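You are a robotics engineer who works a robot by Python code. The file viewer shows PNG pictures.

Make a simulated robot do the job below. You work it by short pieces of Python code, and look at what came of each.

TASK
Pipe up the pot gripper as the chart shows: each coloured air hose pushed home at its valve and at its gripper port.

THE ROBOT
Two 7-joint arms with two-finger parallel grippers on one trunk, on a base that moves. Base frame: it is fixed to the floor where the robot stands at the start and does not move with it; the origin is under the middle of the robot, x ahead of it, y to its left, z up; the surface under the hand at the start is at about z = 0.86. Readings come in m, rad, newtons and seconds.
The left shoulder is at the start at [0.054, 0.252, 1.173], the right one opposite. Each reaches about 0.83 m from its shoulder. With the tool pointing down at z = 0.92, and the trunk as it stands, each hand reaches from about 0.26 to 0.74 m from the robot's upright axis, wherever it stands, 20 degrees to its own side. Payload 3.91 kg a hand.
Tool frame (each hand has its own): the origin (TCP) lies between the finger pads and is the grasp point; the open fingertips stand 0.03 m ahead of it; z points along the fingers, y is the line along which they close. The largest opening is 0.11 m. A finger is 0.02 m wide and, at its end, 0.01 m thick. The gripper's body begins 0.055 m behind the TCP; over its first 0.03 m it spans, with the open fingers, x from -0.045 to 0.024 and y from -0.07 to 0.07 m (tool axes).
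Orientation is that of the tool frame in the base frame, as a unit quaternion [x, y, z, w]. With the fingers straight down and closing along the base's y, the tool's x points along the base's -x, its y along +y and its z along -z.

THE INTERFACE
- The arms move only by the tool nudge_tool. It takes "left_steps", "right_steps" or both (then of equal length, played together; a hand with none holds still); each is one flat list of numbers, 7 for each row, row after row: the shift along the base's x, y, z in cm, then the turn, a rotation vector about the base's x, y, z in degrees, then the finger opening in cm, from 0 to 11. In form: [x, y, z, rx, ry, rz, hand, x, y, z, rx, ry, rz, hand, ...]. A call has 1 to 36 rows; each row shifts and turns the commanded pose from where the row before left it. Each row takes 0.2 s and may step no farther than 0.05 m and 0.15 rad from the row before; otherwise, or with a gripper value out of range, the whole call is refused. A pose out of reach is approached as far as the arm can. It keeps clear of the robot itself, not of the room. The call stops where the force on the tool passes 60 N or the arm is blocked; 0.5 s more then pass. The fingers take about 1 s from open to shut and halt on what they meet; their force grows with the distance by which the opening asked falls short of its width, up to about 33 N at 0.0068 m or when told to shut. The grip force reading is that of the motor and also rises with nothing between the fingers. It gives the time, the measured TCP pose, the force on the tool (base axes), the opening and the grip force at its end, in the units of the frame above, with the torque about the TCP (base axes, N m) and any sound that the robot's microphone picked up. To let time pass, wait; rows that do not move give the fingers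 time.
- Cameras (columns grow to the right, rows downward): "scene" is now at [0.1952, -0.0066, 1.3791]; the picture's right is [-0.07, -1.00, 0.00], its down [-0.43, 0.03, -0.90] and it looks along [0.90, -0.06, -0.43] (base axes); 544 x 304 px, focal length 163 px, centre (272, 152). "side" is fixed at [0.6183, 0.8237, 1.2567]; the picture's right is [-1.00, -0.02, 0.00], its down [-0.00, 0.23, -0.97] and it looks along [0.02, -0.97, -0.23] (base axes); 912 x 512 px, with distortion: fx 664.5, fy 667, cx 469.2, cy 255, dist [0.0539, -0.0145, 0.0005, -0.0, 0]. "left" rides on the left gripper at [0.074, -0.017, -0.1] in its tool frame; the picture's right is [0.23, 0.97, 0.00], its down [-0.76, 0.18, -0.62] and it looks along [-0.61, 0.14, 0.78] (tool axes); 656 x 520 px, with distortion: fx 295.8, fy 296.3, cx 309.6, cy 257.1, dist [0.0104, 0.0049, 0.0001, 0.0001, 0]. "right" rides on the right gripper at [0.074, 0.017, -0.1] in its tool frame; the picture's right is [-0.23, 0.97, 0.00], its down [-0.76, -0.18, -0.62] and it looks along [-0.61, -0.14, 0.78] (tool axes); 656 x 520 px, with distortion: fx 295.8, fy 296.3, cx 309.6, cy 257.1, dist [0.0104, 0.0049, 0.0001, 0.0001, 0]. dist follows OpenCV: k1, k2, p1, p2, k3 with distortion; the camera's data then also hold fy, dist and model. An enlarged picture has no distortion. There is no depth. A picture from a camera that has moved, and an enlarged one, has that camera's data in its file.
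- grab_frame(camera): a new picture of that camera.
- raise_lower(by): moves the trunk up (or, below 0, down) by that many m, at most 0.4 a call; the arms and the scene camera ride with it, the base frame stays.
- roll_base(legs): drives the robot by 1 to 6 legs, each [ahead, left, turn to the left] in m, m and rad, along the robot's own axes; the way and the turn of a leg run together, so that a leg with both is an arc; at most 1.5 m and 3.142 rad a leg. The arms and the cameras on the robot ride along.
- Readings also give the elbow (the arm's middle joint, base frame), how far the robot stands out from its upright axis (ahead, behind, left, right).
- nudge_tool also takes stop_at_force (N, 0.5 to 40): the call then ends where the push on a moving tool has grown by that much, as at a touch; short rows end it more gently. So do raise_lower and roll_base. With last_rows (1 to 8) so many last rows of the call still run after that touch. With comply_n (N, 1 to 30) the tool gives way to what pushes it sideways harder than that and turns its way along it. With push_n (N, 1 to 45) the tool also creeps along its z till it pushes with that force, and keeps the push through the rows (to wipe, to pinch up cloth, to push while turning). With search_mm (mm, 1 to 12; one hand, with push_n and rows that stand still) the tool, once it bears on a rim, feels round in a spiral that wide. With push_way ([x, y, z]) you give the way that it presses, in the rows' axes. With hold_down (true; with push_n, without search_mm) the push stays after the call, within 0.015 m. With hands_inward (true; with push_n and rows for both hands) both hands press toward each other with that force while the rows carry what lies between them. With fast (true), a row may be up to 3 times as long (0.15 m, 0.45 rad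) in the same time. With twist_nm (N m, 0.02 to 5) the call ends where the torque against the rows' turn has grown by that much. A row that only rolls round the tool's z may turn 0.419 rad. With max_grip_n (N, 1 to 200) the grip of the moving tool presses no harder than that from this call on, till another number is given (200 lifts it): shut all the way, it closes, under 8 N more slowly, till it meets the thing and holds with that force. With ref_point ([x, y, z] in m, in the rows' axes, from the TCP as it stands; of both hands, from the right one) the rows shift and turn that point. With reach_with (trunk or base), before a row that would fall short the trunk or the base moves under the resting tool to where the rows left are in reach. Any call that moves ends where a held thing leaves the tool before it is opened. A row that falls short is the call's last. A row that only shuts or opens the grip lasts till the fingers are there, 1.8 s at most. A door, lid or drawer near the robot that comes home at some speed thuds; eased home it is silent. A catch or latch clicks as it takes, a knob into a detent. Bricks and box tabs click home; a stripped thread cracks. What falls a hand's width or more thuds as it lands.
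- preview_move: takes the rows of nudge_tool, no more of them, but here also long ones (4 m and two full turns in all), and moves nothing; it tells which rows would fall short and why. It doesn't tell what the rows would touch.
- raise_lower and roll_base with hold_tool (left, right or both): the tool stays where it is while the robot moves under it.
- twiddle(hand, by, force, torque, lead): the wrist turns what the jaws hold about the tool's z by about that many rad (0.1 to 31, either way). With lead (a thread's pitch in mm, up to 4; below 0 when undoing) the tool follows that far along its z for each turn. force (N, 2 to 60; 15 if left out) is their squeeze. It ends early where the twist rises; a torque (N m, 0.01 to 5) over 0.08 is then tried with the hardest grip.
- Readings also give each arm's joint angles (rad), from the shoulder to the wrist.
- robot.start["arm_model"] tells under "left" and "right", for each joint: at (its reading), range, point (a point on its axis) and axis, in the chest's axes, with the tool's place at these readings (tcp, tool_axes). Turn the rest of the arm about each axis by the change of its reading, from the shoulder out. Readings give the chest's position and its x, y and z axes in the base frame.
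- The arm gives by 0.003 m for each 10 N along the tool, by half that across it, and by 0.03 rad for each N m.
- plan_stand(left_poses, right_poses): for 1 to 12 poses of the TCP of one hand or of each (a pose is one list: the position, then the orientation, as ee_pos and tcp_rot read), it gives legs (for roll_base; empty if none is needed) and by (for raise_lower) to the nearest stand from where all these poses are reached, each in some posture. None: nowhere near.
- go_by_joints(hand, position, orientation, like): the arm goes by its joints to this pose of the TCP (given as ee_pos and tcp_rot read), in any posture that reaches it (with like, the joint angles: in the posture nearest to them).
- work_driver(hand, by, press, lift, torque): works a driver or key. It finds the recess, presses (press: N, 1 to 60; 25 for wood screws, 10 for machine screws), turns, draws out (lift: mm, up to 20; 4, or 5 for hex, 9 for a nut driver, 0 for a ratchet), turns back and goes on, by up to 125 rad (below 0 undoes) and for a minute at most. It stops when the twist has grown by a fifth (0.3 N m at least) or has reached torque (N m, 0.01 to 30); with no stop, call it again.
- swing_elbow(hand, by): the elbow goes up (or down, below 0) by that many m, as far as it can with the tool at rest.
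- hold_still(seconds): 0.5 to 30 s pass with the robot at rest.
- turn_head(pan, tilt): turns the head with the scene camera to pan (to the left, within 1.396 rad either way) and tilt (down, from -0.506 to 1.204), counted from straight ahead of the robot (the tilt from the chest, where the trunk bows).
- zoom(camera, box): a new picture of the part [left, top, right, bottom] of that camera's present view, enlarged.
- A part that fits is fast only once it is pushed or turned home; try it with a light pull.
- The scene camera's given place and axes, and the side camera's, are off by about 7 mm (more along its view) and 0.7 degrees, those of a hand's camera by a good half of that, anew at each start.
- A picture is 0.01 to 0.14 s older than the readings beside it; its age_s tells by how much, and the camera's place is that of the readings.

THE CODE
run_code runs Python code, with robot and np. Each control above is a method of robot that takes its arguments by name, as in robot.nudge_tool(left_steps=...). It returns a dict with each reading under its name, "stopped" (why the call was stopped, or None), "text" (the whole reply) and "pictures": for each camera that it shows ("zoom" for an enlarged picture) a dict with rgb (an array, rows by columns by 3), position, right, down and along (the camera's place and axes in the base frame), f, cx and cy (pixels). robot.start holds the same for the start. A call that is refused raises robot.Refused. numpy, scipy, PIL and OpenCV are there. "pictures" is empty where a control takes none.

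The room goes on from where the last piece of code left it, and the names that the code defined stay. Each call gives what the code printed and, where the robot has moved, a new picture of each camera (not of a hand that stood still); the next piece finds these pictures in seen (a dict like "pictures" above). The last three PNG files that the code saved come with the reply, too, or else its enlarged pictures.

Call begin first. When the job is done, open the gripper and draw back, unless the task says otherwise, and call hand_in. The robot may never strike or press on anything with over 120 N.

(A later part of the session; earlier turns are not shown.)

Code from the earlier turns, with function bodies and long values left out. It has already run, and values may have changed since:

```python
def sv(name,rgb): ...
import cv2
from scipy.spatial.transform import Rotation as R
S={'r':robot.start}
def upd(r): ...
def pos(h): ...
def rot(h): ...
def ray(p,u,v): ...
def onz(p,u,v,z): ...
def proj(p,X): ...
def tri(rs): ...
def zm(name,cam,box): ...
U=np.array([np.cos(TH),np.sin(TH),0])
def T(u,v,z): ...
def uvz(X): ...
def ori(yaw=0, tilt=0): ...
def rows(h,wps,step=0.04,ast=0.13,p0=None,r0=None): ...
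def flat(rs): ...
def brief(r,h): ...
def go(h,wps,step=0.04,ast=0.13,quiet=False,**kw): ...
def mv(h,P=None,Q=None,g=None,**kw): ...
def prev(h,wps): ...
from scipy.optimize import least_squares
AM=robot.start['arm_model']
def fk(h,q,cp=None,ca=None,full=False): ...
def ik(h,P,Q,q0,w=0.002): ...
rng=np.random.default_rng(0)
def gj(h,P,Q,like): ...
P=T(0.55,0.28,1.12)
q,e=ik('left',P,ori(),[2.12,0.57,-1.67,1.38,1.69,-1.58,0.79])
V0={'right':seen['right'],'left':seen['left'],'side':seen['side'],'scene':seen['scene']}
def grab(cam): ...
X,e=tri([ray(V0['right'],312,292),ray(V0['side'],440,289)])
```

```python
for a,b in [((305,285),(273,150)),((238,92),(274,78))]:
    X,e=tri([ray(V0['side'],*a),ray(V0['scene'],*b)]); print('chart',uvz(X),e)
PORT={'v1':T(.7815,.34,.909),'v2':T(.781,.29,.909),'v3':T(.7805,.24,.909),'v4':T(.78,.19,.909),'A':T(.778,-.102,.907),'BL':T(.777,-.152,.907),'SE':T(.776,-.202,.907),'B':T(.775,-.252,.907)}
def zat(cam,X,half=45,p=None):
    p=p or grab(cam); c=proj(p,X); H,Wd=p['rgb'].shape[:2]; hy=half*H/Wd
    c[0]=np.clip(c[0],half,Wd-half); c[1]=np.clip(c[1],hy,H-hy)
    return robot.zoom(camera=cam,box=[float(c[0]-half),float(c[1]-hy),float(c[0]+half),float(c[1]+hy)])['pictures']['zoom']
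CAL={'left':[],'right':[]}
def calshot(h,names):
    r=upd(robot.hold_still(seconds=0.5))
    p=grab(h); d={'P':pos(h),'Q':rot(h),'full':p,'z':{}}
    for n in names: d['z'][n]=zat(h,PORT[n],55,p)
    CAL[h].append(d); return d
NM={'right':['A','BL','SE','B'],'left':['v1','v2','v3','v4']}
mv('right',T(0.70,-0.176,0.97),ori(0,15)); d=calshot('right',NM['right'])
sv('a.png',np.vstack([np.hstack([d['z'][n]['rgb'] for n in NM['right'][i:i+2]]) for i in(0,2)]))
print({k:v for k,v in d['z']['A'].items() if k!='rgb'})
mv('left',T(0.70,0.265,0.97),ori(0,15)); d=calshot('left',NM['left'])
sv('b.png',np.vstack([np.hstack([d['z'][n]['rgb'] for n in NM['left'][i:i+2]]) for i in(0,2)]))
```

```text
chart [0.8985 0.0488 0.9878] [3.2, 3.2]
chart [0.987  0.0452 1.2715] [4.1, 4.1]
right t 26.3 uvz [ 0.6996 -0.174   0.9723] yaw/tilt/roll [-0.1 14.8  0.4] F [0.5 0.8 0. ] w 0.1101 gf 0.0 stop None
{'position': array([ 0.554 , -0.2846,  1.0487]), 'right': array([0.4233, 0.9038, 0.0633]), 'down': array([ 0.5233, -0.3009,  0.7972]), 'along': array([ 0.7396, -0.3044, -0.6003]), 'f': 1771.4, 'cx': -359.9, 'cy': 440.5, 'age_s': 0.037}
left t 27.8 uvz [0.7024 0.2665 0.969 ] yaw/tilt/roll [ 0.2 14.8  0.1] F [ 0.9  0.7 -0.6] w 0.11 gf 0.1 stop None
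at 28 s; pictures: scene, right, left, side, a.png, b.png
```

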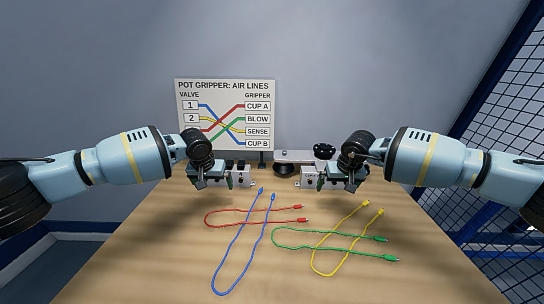

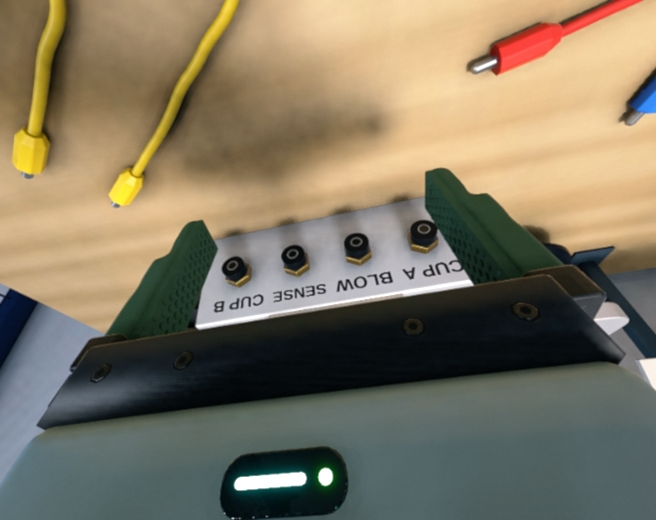

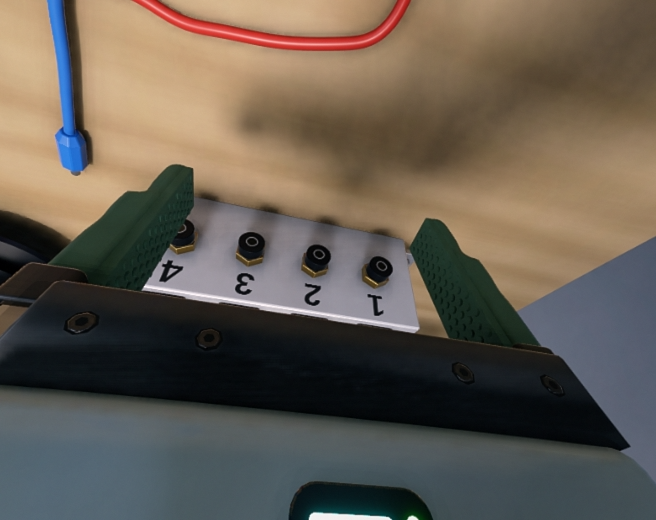

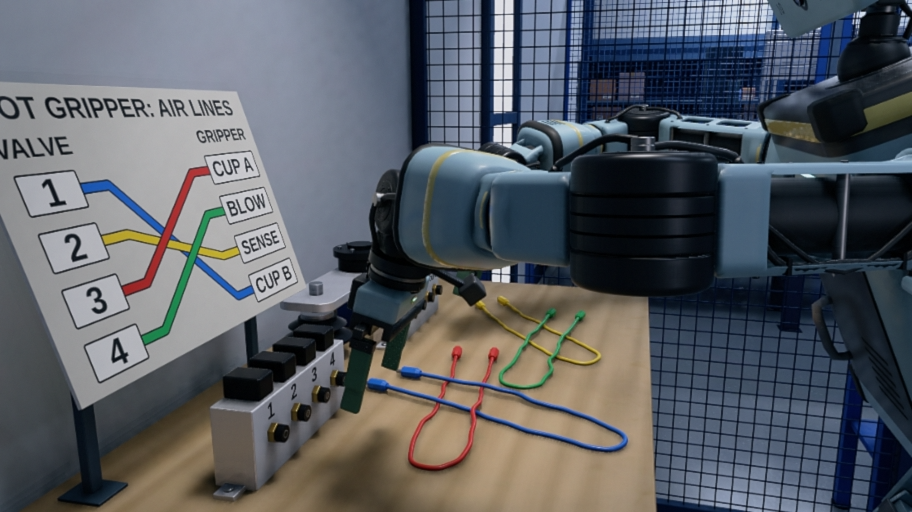

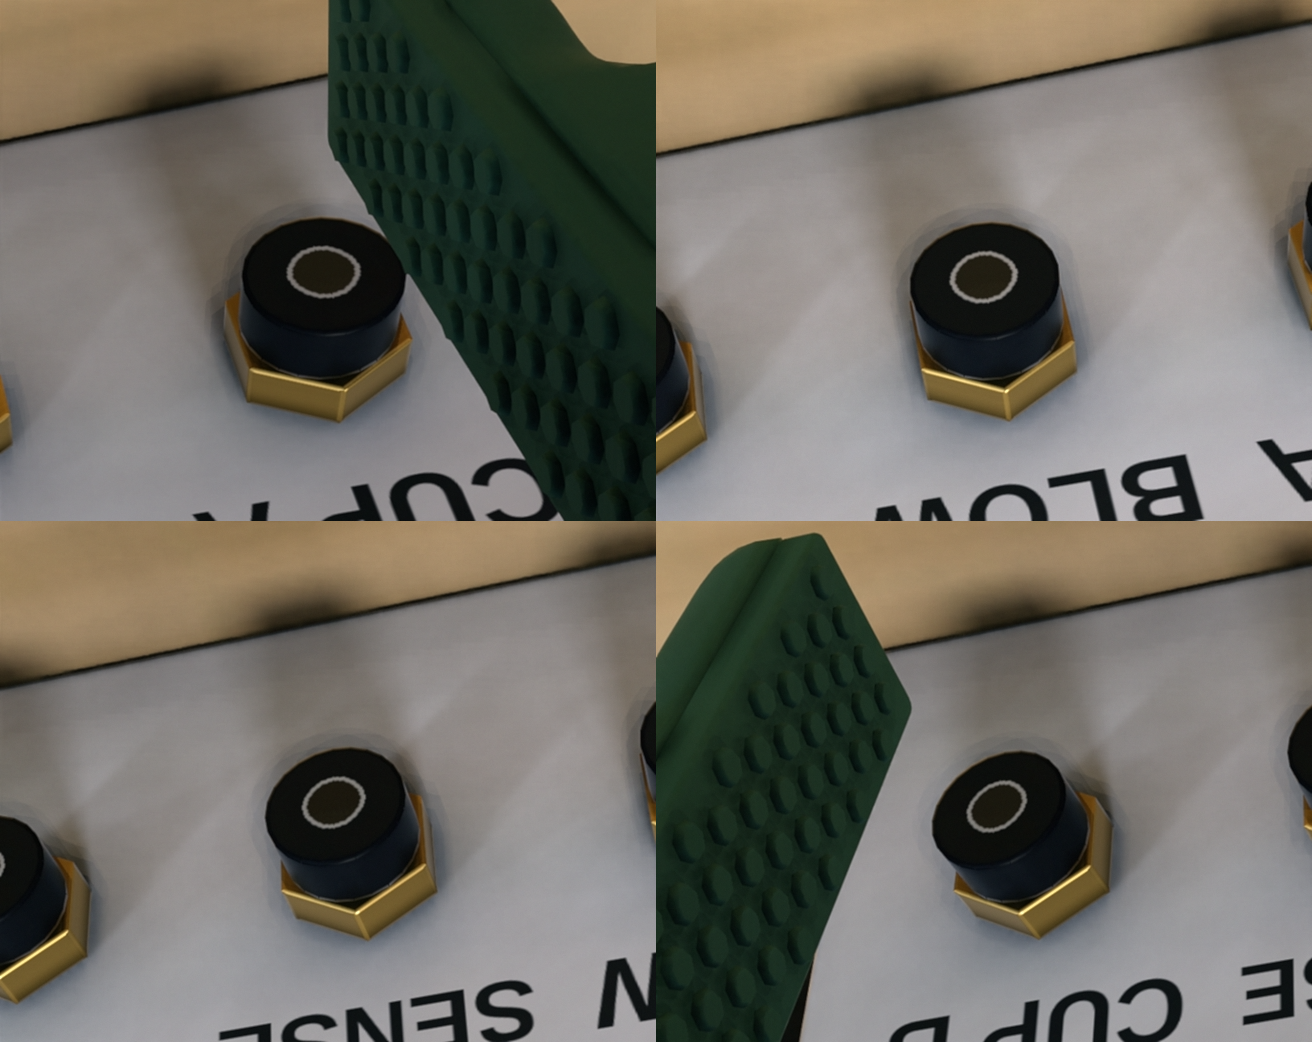

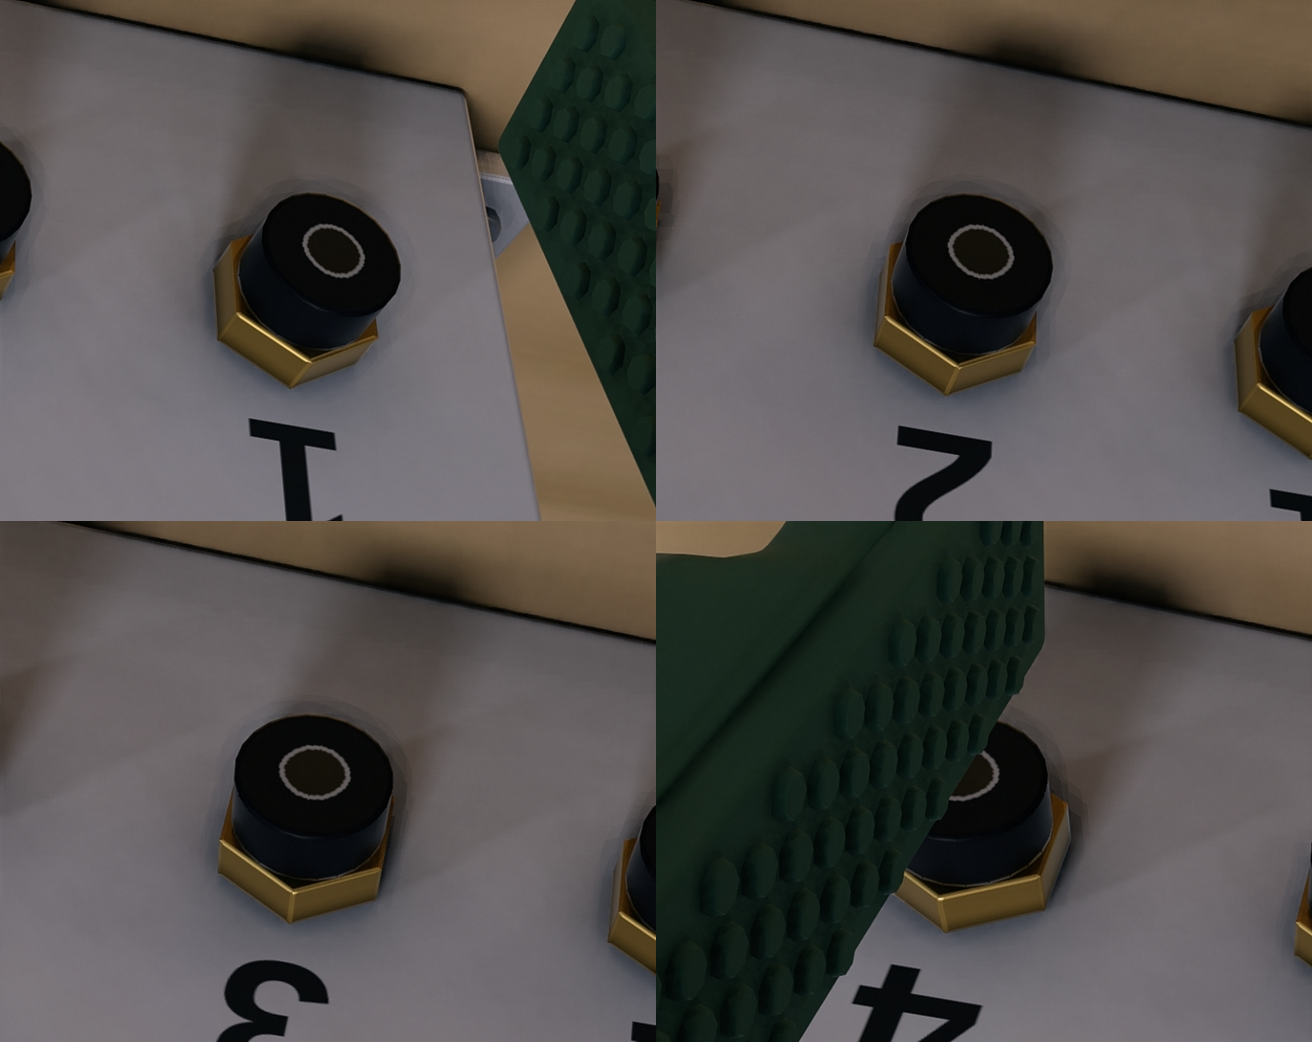

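```python
def ring(p,near=None):
    im=p['rgb']; g=cv2.GaussianBlur(im.astype(np.float32).min(2),(0,0),1.0); best=None
    near=np.array(im.shape[1::-1])/2 if near is None else near
    for th in (45,60,35,80):
        m=(g>th).astype(np.uint8)
        cs,hi=cv2.findContours(m,cv2.RETR_CCOMP,cv2.CHAIN_APPROX_NONE)
        if hi is None: continue
        for c,hh in zip(cs,hi[0]):
            if hh[3]>=0 and len(c)>40:
                par=cs[hh[3]]; a=cv2.contourArea(c); ap=cv2.contourArea(par)
                if a>250 and ap<2.2*a and ap<20000:
                    e1=cv2.fitEllipse(c); e2=cv2.fitEllipse(par)
                    if abs(np.pi*e1[1][0]*e1[1][1]/4/a-1)>0.06: continue
                    cc=(np.array(e1[0])+np.array(e2[0]))/2; dd=np.linalg.norm(cc-near)
                    if dd<170 and (best is None or dd<best[0]): best=(dd,cc,max(e1[1]),max(e2[1]))
        if best: return best[1:]
    return None
for h,vc in(('right',-0.176),('left',0.265)):
    for (u,dv,z,yw,tl) in [(0.715,0.0,0.95,0,22),(0.71,0.04,0.99,-28,8),(0.71,-0.04,0.99,25,8),(0.735,0.0,0.975,0,0),(0.735,0.035,0.95,0,5),(0.735,-0.035,0.95,0,5),(0.66,0,1.09,0,3),(0.62,0,1.0,0,22)]:
        mv(h,T(u,vc+dv,z),ori(yw,tl),quiet=True); d=calshot(h,NM[h])
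    for d in CAL[h]:
        d['px']={n:ring(d['z'][n],proj(d['z'][n],PORT[n])) for n in NM[h]}
        print(h,[None if v is None else np.round(v[0]-proj(d['z'][n],PORT[n])).tolist() for n,v in d['px'].items()])
```

```text
right [[-6.0, 11.0], [-1.0, 16.0], [6.0, 21.0], [13.0, 24.0]]
right [None, [8.0, 8.0], [12.0, 12.0], [18.0, 15.0]]
right [[4.0, 12.0], [9.0, 16.0], [13.0, 19.0], [17.0, 21.0]]
right [[12.0, 10.0], [9.0, 16.0], [8.0, 22.0], [9.0, 30.0]]
right [None, [2.0, 22.0], [6.0, 28.0], [11.0, 33.0]]
right [[14.0, 17.0], [15.0, 25.0], [19.0, 31.0], None]
right [None, [6.0, 16.0], [9.0, 23.0], [14.0, 28.0]]
right [[-2.0, 12.0], [-1.0, 15.0], [1.0, 20.0], [3.0, 23.0]]
right [[0.0, 14.0], [2.0, 17.0], [5.0, 19.0], [8.0, 21.0]]
left [[5.0, -10.0], [-4.0, -9.0], [-13.0, -9.0], None]
left [[20.0, -9.0], [7.0, -10.0], [-7.0, -11.0], None]
left [[-11.0, -8.0], [-19.0, -5.0], [-26.0, -1.0], [-31.0, 2.0]]
left [[15.0, -2.0], [8.0, -5.0], [-3.0, -10.0], [-17.0, -16.0]]
left [[15.0, -8.0], [2.0, -8.0], [-13.0, -9.0], None]
left [[1.0, -5.0], [-16.0, -5.0], [-37.0, -6.0], None]
left [None, [-1.0, -7.0], [-18.0, -6.0], [-37.0, -6.0]]
left [[6.0, -11.0], [1.0, -10.0], [-6.0, -10.0], [-12.0, -9.0]]
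left [[-2.0, -3.0], [-9.0, -2.0], [-16.0, -2.0], [-24.0, -1.0]]
at 55 s; pictures: scene, right, left, side, 157_zoom.png, 158_zoom.png, 159_zoom.png
```

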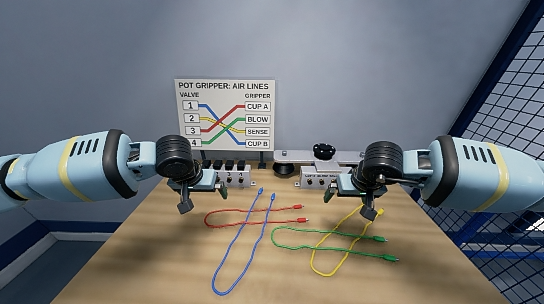

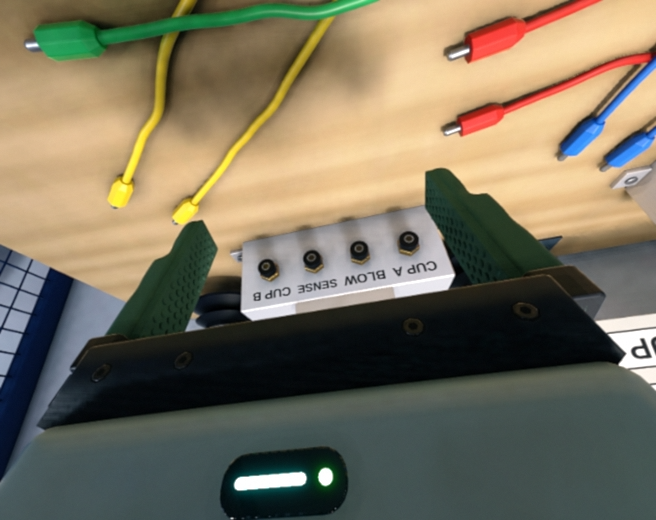

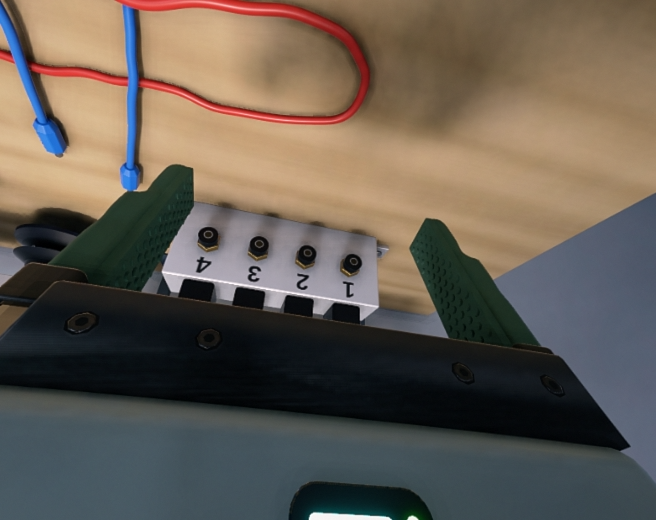

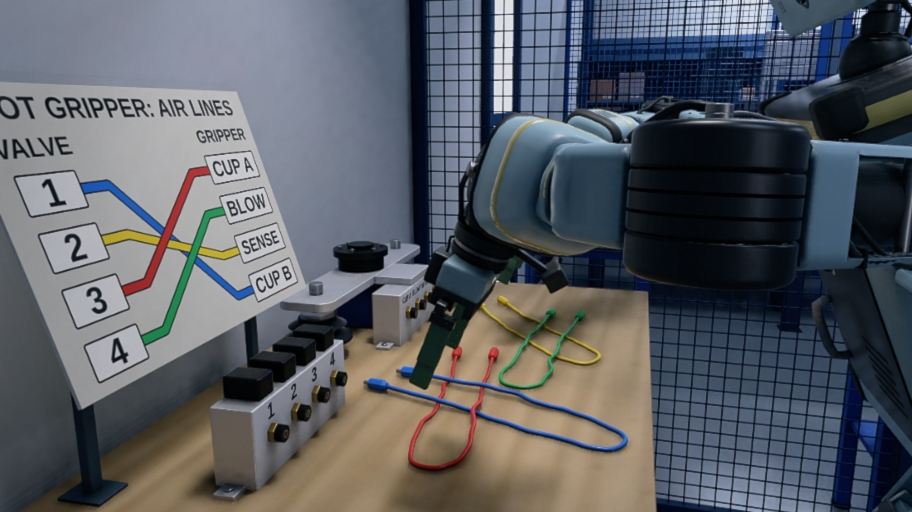

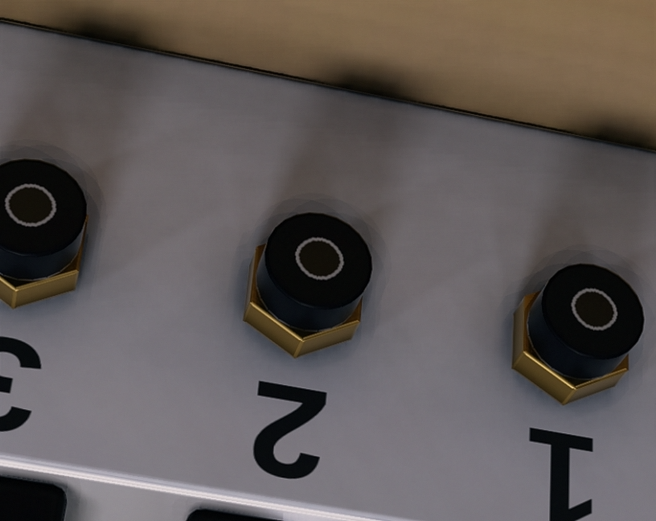

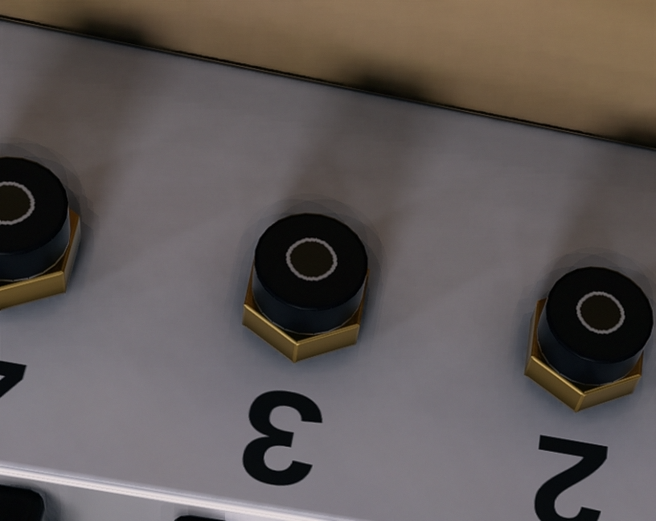

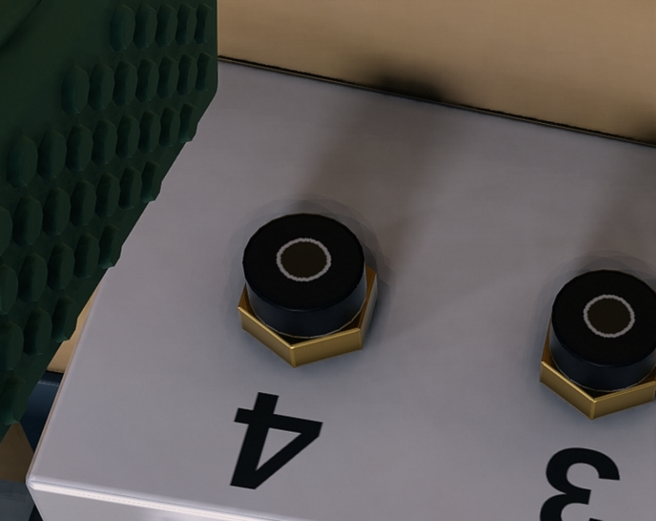

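```python
def corr(p,x):
    M=np.array([p['right'],p['down'],p['along']],float).T
    M2=M@R.from_rotvec(x[3:6]).as_matrix()
    q=dict(p); q['position']=np.array(p['position'])+M@x[:3]; q['right'],q['down'],q['along']=M2.T; return q
CC={}
for h in('right','left'):
    def f(x):
        res=[]
        for d in CAL[h]:
            for i,n in enumerate(NM[h]):
                if d['px'][n] is None: continue
                res+=list((proj(corr(d['z'][n],x[:6]),x[6+3*i:9+3*i])-d['px'][n][0])/3.0)
        return np.r_[res,x[:3]/0.003,x[3:6]/0.007]
    s=least_squares(f,np.r_[np.zeros(6),np.concatenate([PORT[n] for n in NM[h]])],x_scale=0.001)
    CC[h]=s.x[:6]; cov=np.linalg.inv(s.jac.T@s.jac)
    print(h,'cam',s.x[:3]*1000,np.degrees(s.x[3:6]),'rms px',np.sqrt(np.mean(s.fun[:-6]**2))*3,'sd',np.sqrt(np.diag(cov))[:9]*1000)
    print(np.round(s.fun[:-6]*3,1))
    for i,n in enumerate(NM[h]): PORT[n]=s.x[6+3*i:9+3*i]; print(n,uvz(PORT[n]))
    d=CAL[h][0]; n=NM[h][1]; p=corr(d['z'][n],CC[h]); dep=(PORT[n]-p['position'])@p['along']; print('ring dia mm',np.array(d['px'][n][1:])*dep/p['f']*1000)
```

```text
right cam [-1.6936 -2.0936  0.6849] [0.497  0.1728 0.6421] rms px 3.247501225369856 sd [0.5681 0.7562 0.9054 1.6342 1.6457 3.1724 0.5397 0.4663 1.0297]
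[10.7 -0.   6.3 -0.8  3.  -0.7 -0.3 -1.  -1.5  5.6 -2.4  6.1 -3.5  6.1
 -2.9  2.5 -2.   1.2 -1.4  1.3 -1.7  0.6 -5.5  1.4 -6.   0.  -4.8 -0.2
 -3.  -1.4  5.7 -1.4  5.9 -1.   6.5 -1.2 -4.7 -1.5 -3.4 -3.  -1.7 -3.4
 -0.8 -0.6  1.  -0.9  2.4 -1.4  1.1  1.4  0.8  1.9  0.9  1.7  1.3  1.5
  2.2 -3.4  0.6 -4.  -0.9 -3.4 -2.2 -2.8]
A [ 0.7776 -0.1018  0.9053]
BL [ 0.7775 -0.1519  0.9045]
SE [ 0.7771 -0.202   0.9041]
B [ 0.7766 -0.2521  0.9037]
ring dia mm [6.9997 8.6121]
left cam [ 0.473  -4.5592  4.8798] [-0.0866 -0.1099  0.0139] rms px 3.9621496741195816 sd [0.5508 0.7548 0.8916 1.5958 1.6092 3.1956 0.5458 0.4834 0.9223]
[  4.4   3.7   0.4   2.   -3.3   1.3  -4.9   4.5  -8.6   2.6 -12.2   2.3
   1.7  -1.1   2.7  -0.6   2.3  -0.4  -2.6   1.    1.8  -1.5   0.2  -1.3
   0.8   0.1  -0.8   0.4  -7.1  -1.5  -6.7  -0.   -4.6   1.    2.   -3.9
   3.9  -3.9   7.   -3.6   5.7   1.2   6.9   0.6   3.8   0.3  -3.8   2.5
  -3.5   2.8  -2.9   2.9  -5.4   2.1   7.4  -1.8   6.7  -3.7   6.2  -4.1
   2.3  -3.7]
v1 [0.7773 0.3385 0.9058]
v2 [0.7776 0.2885 0.9053]
v3 [0.7775 0.2381 0.9054]
v4 [0.7769 0.1874 0.906 ]
ring dia mm [7.1919 8.2594]
at 55 s; pictures: none, as the robot has not moved
```

```python
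def cg(cam):
    p=grab(cam); return corr(p,CC[cam]) if cam in CC else p
def cz(cam,X,half=55):
    p=zat(cam,X,half,cg(cam)); return corr(p,CC[cam]) if cam in CC else p
def mont(ps,name,cols=2):
    ims=[p['rgb'] if isinstance(p,dict) else p for p in ps]
    H=max(i.shape[0] for i in ims); Wd=max(i.shape[1] for i in ims)
    ims=[np.pad(i,((0,H-i.shape[0]),(0,Wd-i.shape[1]),(0,0))) for i in ims]
    while len(ims)%cols: ims.append(np.zeros_like(ims[0]))
    sv(name,np.vstack([np.hstack(ims[i:i+cols]) for i in range(0,len(ims),cols)]))
prev('right',[(T(0.736,0.047,1.0),ori(-10),None),(T(0.736,0.047,0.888),ori(-10),None)])
prev('left',[(T(0.63,-0.057,1.0),ori(-80),None),(T(0.63,-0.057,0.888),ori(-80),None)])
A1=[cz('right',T(0.736,0.047,0.868),45),cz('left',T(0.736,0.047,0.868),45),cz('right',T(0.63,-0.057,0.866),60),cz('right',T(0.69,-0.048,0.866),50)]
mont(A1,'a.png')
```

```text
right hand would fall short: row 4, 5, 6 (row 4: the arm is stretched; short by 0.009 m and 0.017 rad; the last pose is in reach with the trunk moved by -0.05 m; with reach_with the robot looks for a place from which the rows are in reach)
every row is in reach
at 55 s; pictures: scene, side, a.png
```

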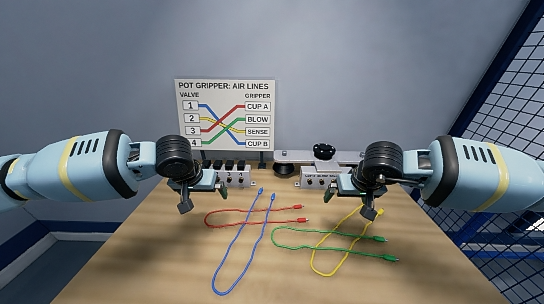

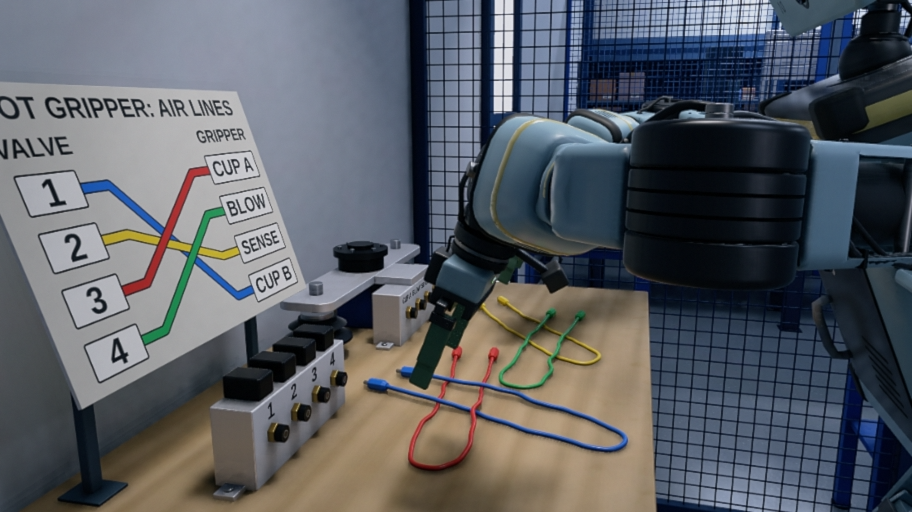

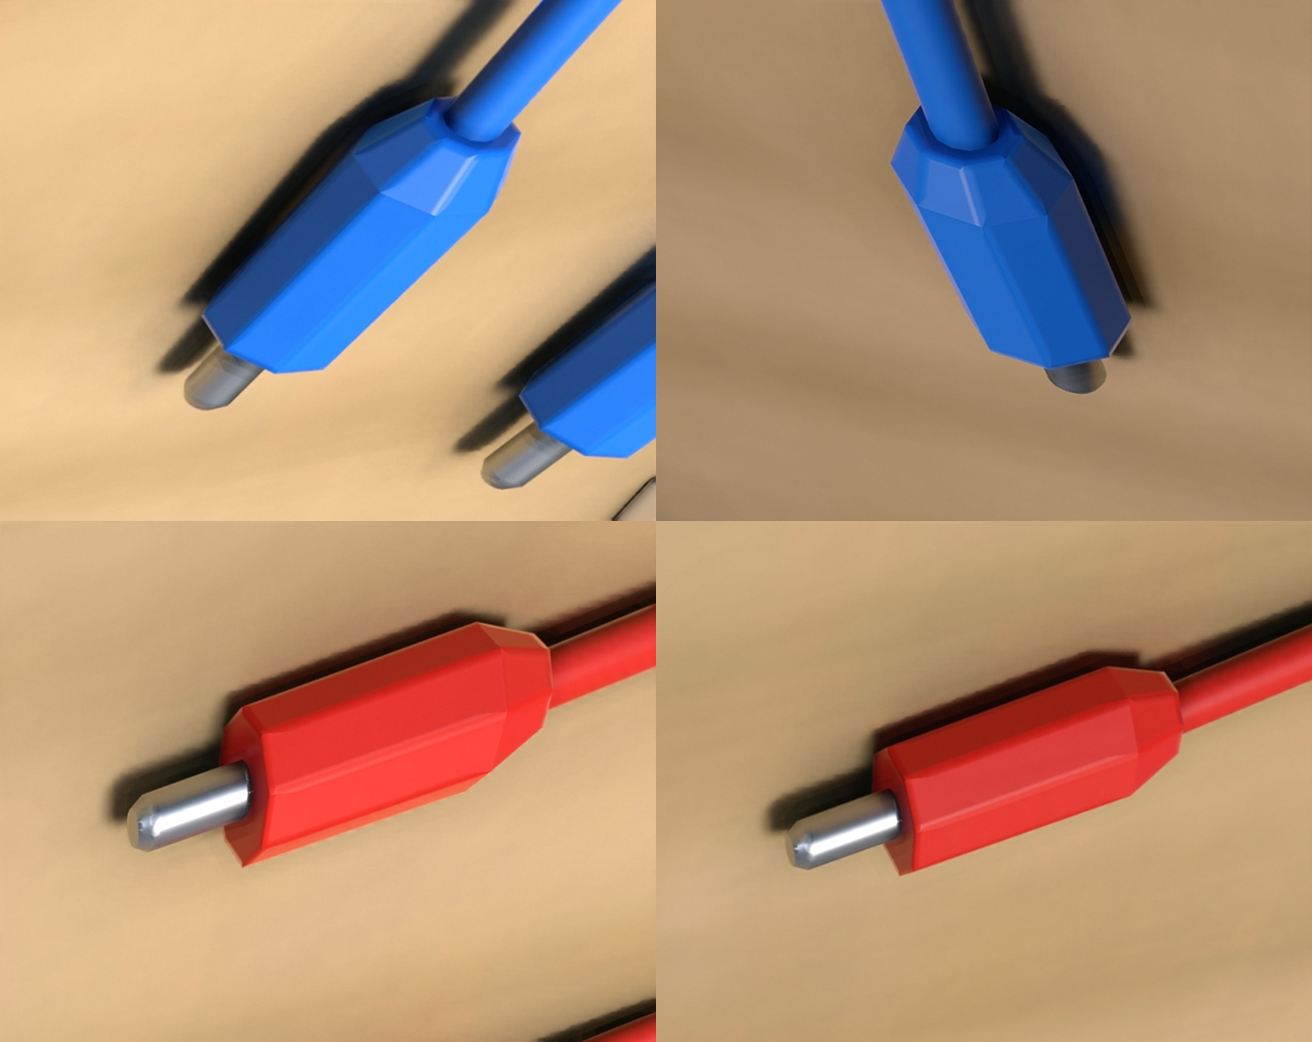

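```python
t,e=tri([ray(A1[0],203,391),ray(A1[1],423,376)]); print('tip',uvz(t),e)
b,e=tri([ray(A1[0],478,122),ray(A1[1],309,133)]); print('rear',uvz(b),e, np.linalg.norm(t-b))
for nm,uv in dict(tip=(136,830-521),fr=(243,790-521),sh=(488,705-521),rear=(538,678-521),c1=(243,707-521),c2=(243,866-521)).items():
    print(nm,uvz(onz(A1[2],*uv,0.864)))
p=A1[2]; print('mm/px',((T(0.63,-0.057,0.864)-p['position'])@p['along'])/p['f']*1000)
sv('a.png',cv2.resize(A1[2]['rgb'],None,fx=2,fy=2,interpolation=cv2.INTER_CUBIC))
```

```text
tip [0.7586 0.0452 0.864 ] [0.6, 0.6]
rear [0.7184 0.0536 0.8673] [0.8, 0.8] 0.041211870971156125
tip [ 0.635  -0.0762  0.864 ]
fr [ 0.6338 -0.0645  0.864 ]
sh [ 0.632  -0.0387  0.864 ]
rear [ 0.6306 -0.034   0.864 ]
c1 [ 0.6247 -0.0666  0.864 ]
c2 [ 0.6428 -0.0625  0.864 ]
mm/px 0.11209023645130262
at 55 s; pictures: a.png
```

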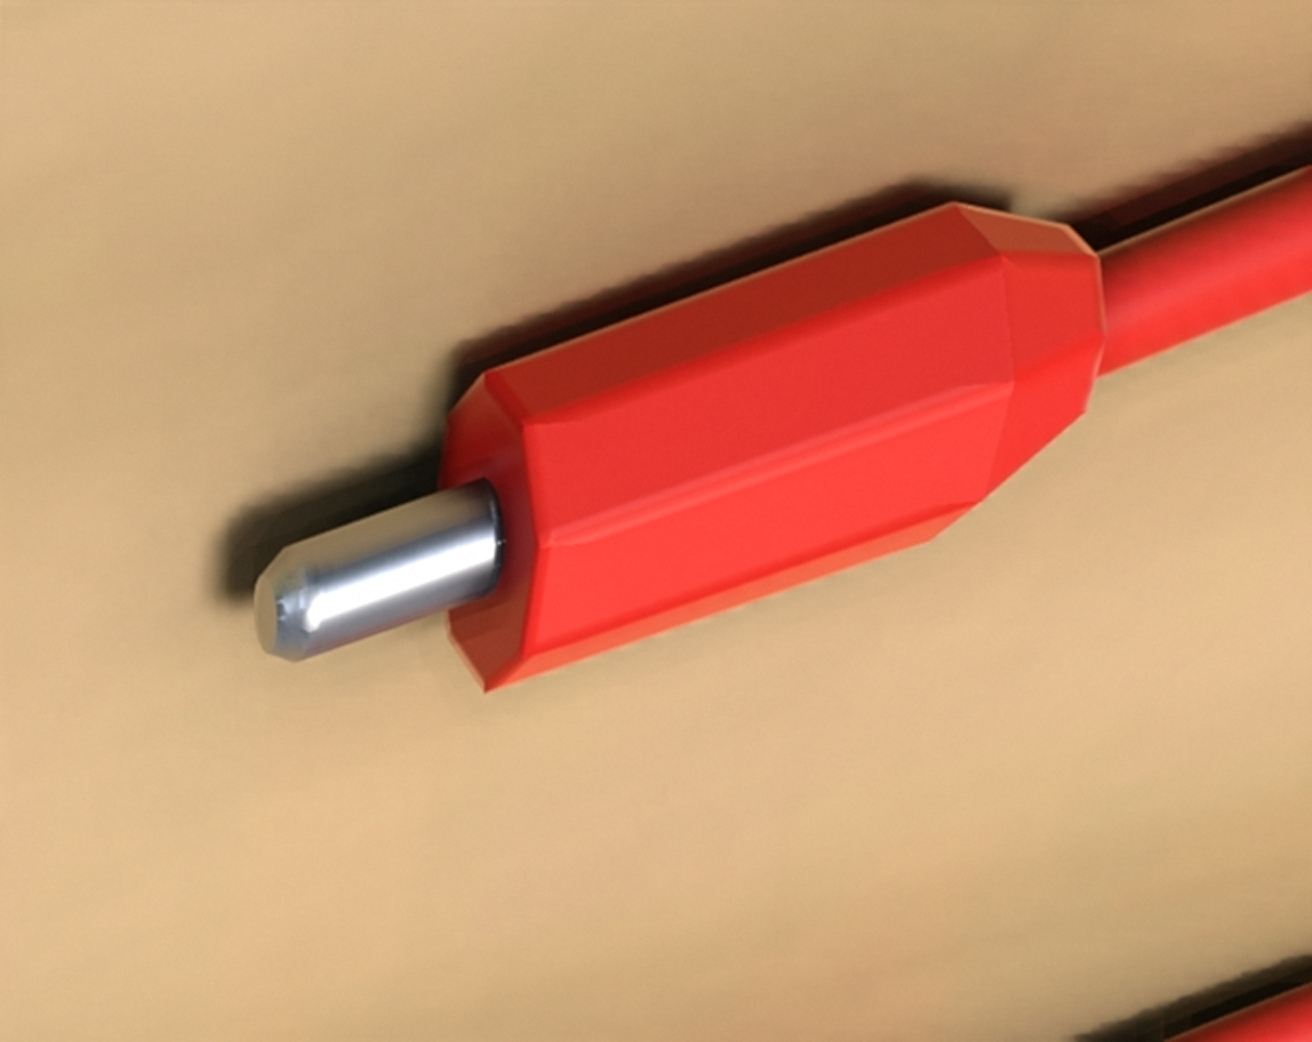

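```python
r=upd(robot.roll_base(legs=[[0.05,0,0]])); print(r['robot x, y, heading'],r['stopped'],r['chest position'])
def portcheck(h,names):
    upd(robot.hold_still(seconds=0.5))
    for n in names:
        p=cz(h,PORT[n]); g=ring(p,proj(p,PORT[n]))
        if g is None: print(n,None); continue
        o,d=ray(p,*g[0]); X=o+d*((PORT[n]-o)@U)/(d@U); print(n,np.round(uvz(X-PORT[n])*1000,1))
portcheck('right',NM['right']); portcheck('left',NM['left'])
mv('left',T(0.55,0.33,1.17),ori()); mv('right',T(0.66,-0.15,1.0),ori(0,10))
SZ={n:zat('side',PORT[n],76) for n in PORT}
def crop(p,X,w=160,k=2):
    c=np.round(proj(p,X)).astype(int); im=np.pad(p['rgb'],((w,w),(w,w),(0,0)))[c[1]:c[1]+2*w,c[0]:c[0]+2*w]
    return cv2.resize(im,None,fx=k,fy=k,interpolation=cv2.INTER_CUBIC),c-w
for n in PORT: print(n,proj(SZ[n],PORT[n]),ring(SZ[n],proj(SZ[n],PORT[n])),SZ[n]['f'],SZ[n]['cx'],SZ[n]['cy'])
mont([SZ['v1'],SZ['v4'],SZ['A'],SZ['B']],'a.png')
```

```text
[0.134, 0.021, -0.212] None [0.1693, 0.0131, 1.1827]
A [0.  0.2 2.1]
BL [0.  0.5 2.2]
SE [-0.   0.8  2.2]
B [0.  1.2 2.1]
v1 [ 0.  -0.5 -0.9]
v2 [ 0.  -0.3 -0.8]
v3 [ 0.  -0.2 -0.9]
v4 [-0.   0.4 -1.2]
left t 58.9 uvz [0.5485 0.3302 1.1714] yaw/tilt/roll [ 0.1  0.  -0.2] F [-0.4  0.   0.3] w 0.11 gf 0.1 stop None
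right t 59.7 uvz [ 0.6599 -0.1499  1.0004] yaw/tilt/roll [ 0.  10.   0.3] F [ 0.1  0.2 -0.9] w 0.1101 gf 0.1 stop None
v1 [454.103  257.2404] (array([463.949 , 263.8667]), 40.75881576538086, 48.073150634765625) 4027.3 1566.9 -806.8
v2 [454.2276 257.3226] (array([467.7409, 262.7105]), 37.3067512512207, 45.045875549316406) 4023.5 1438.3 -686.0
v3 [454.7036 257.542 ] (array([468.729, 264.645]), 34.567073822021484, 42.12270736694336) 4018.9 1322.0 -576.1
v4 [455.1438 257.0685] (array([467.2875, 268.7602]), 32.742095947265625, 39.34697341918945) 4012.4 1215.9 -475.8
A [454.9817 256.8989] None 3993.1 795.7 -79.4
BL [455.3375 257.1767] None 3993.1 742.6 -31.6
SE [455.6098 257.1255] None 3993.1 692.8 13.5
B [455.494  256.9332] None 3993.1 645.9 55.1
at 60 s; pictures: scene, right, left, side, a.png
```

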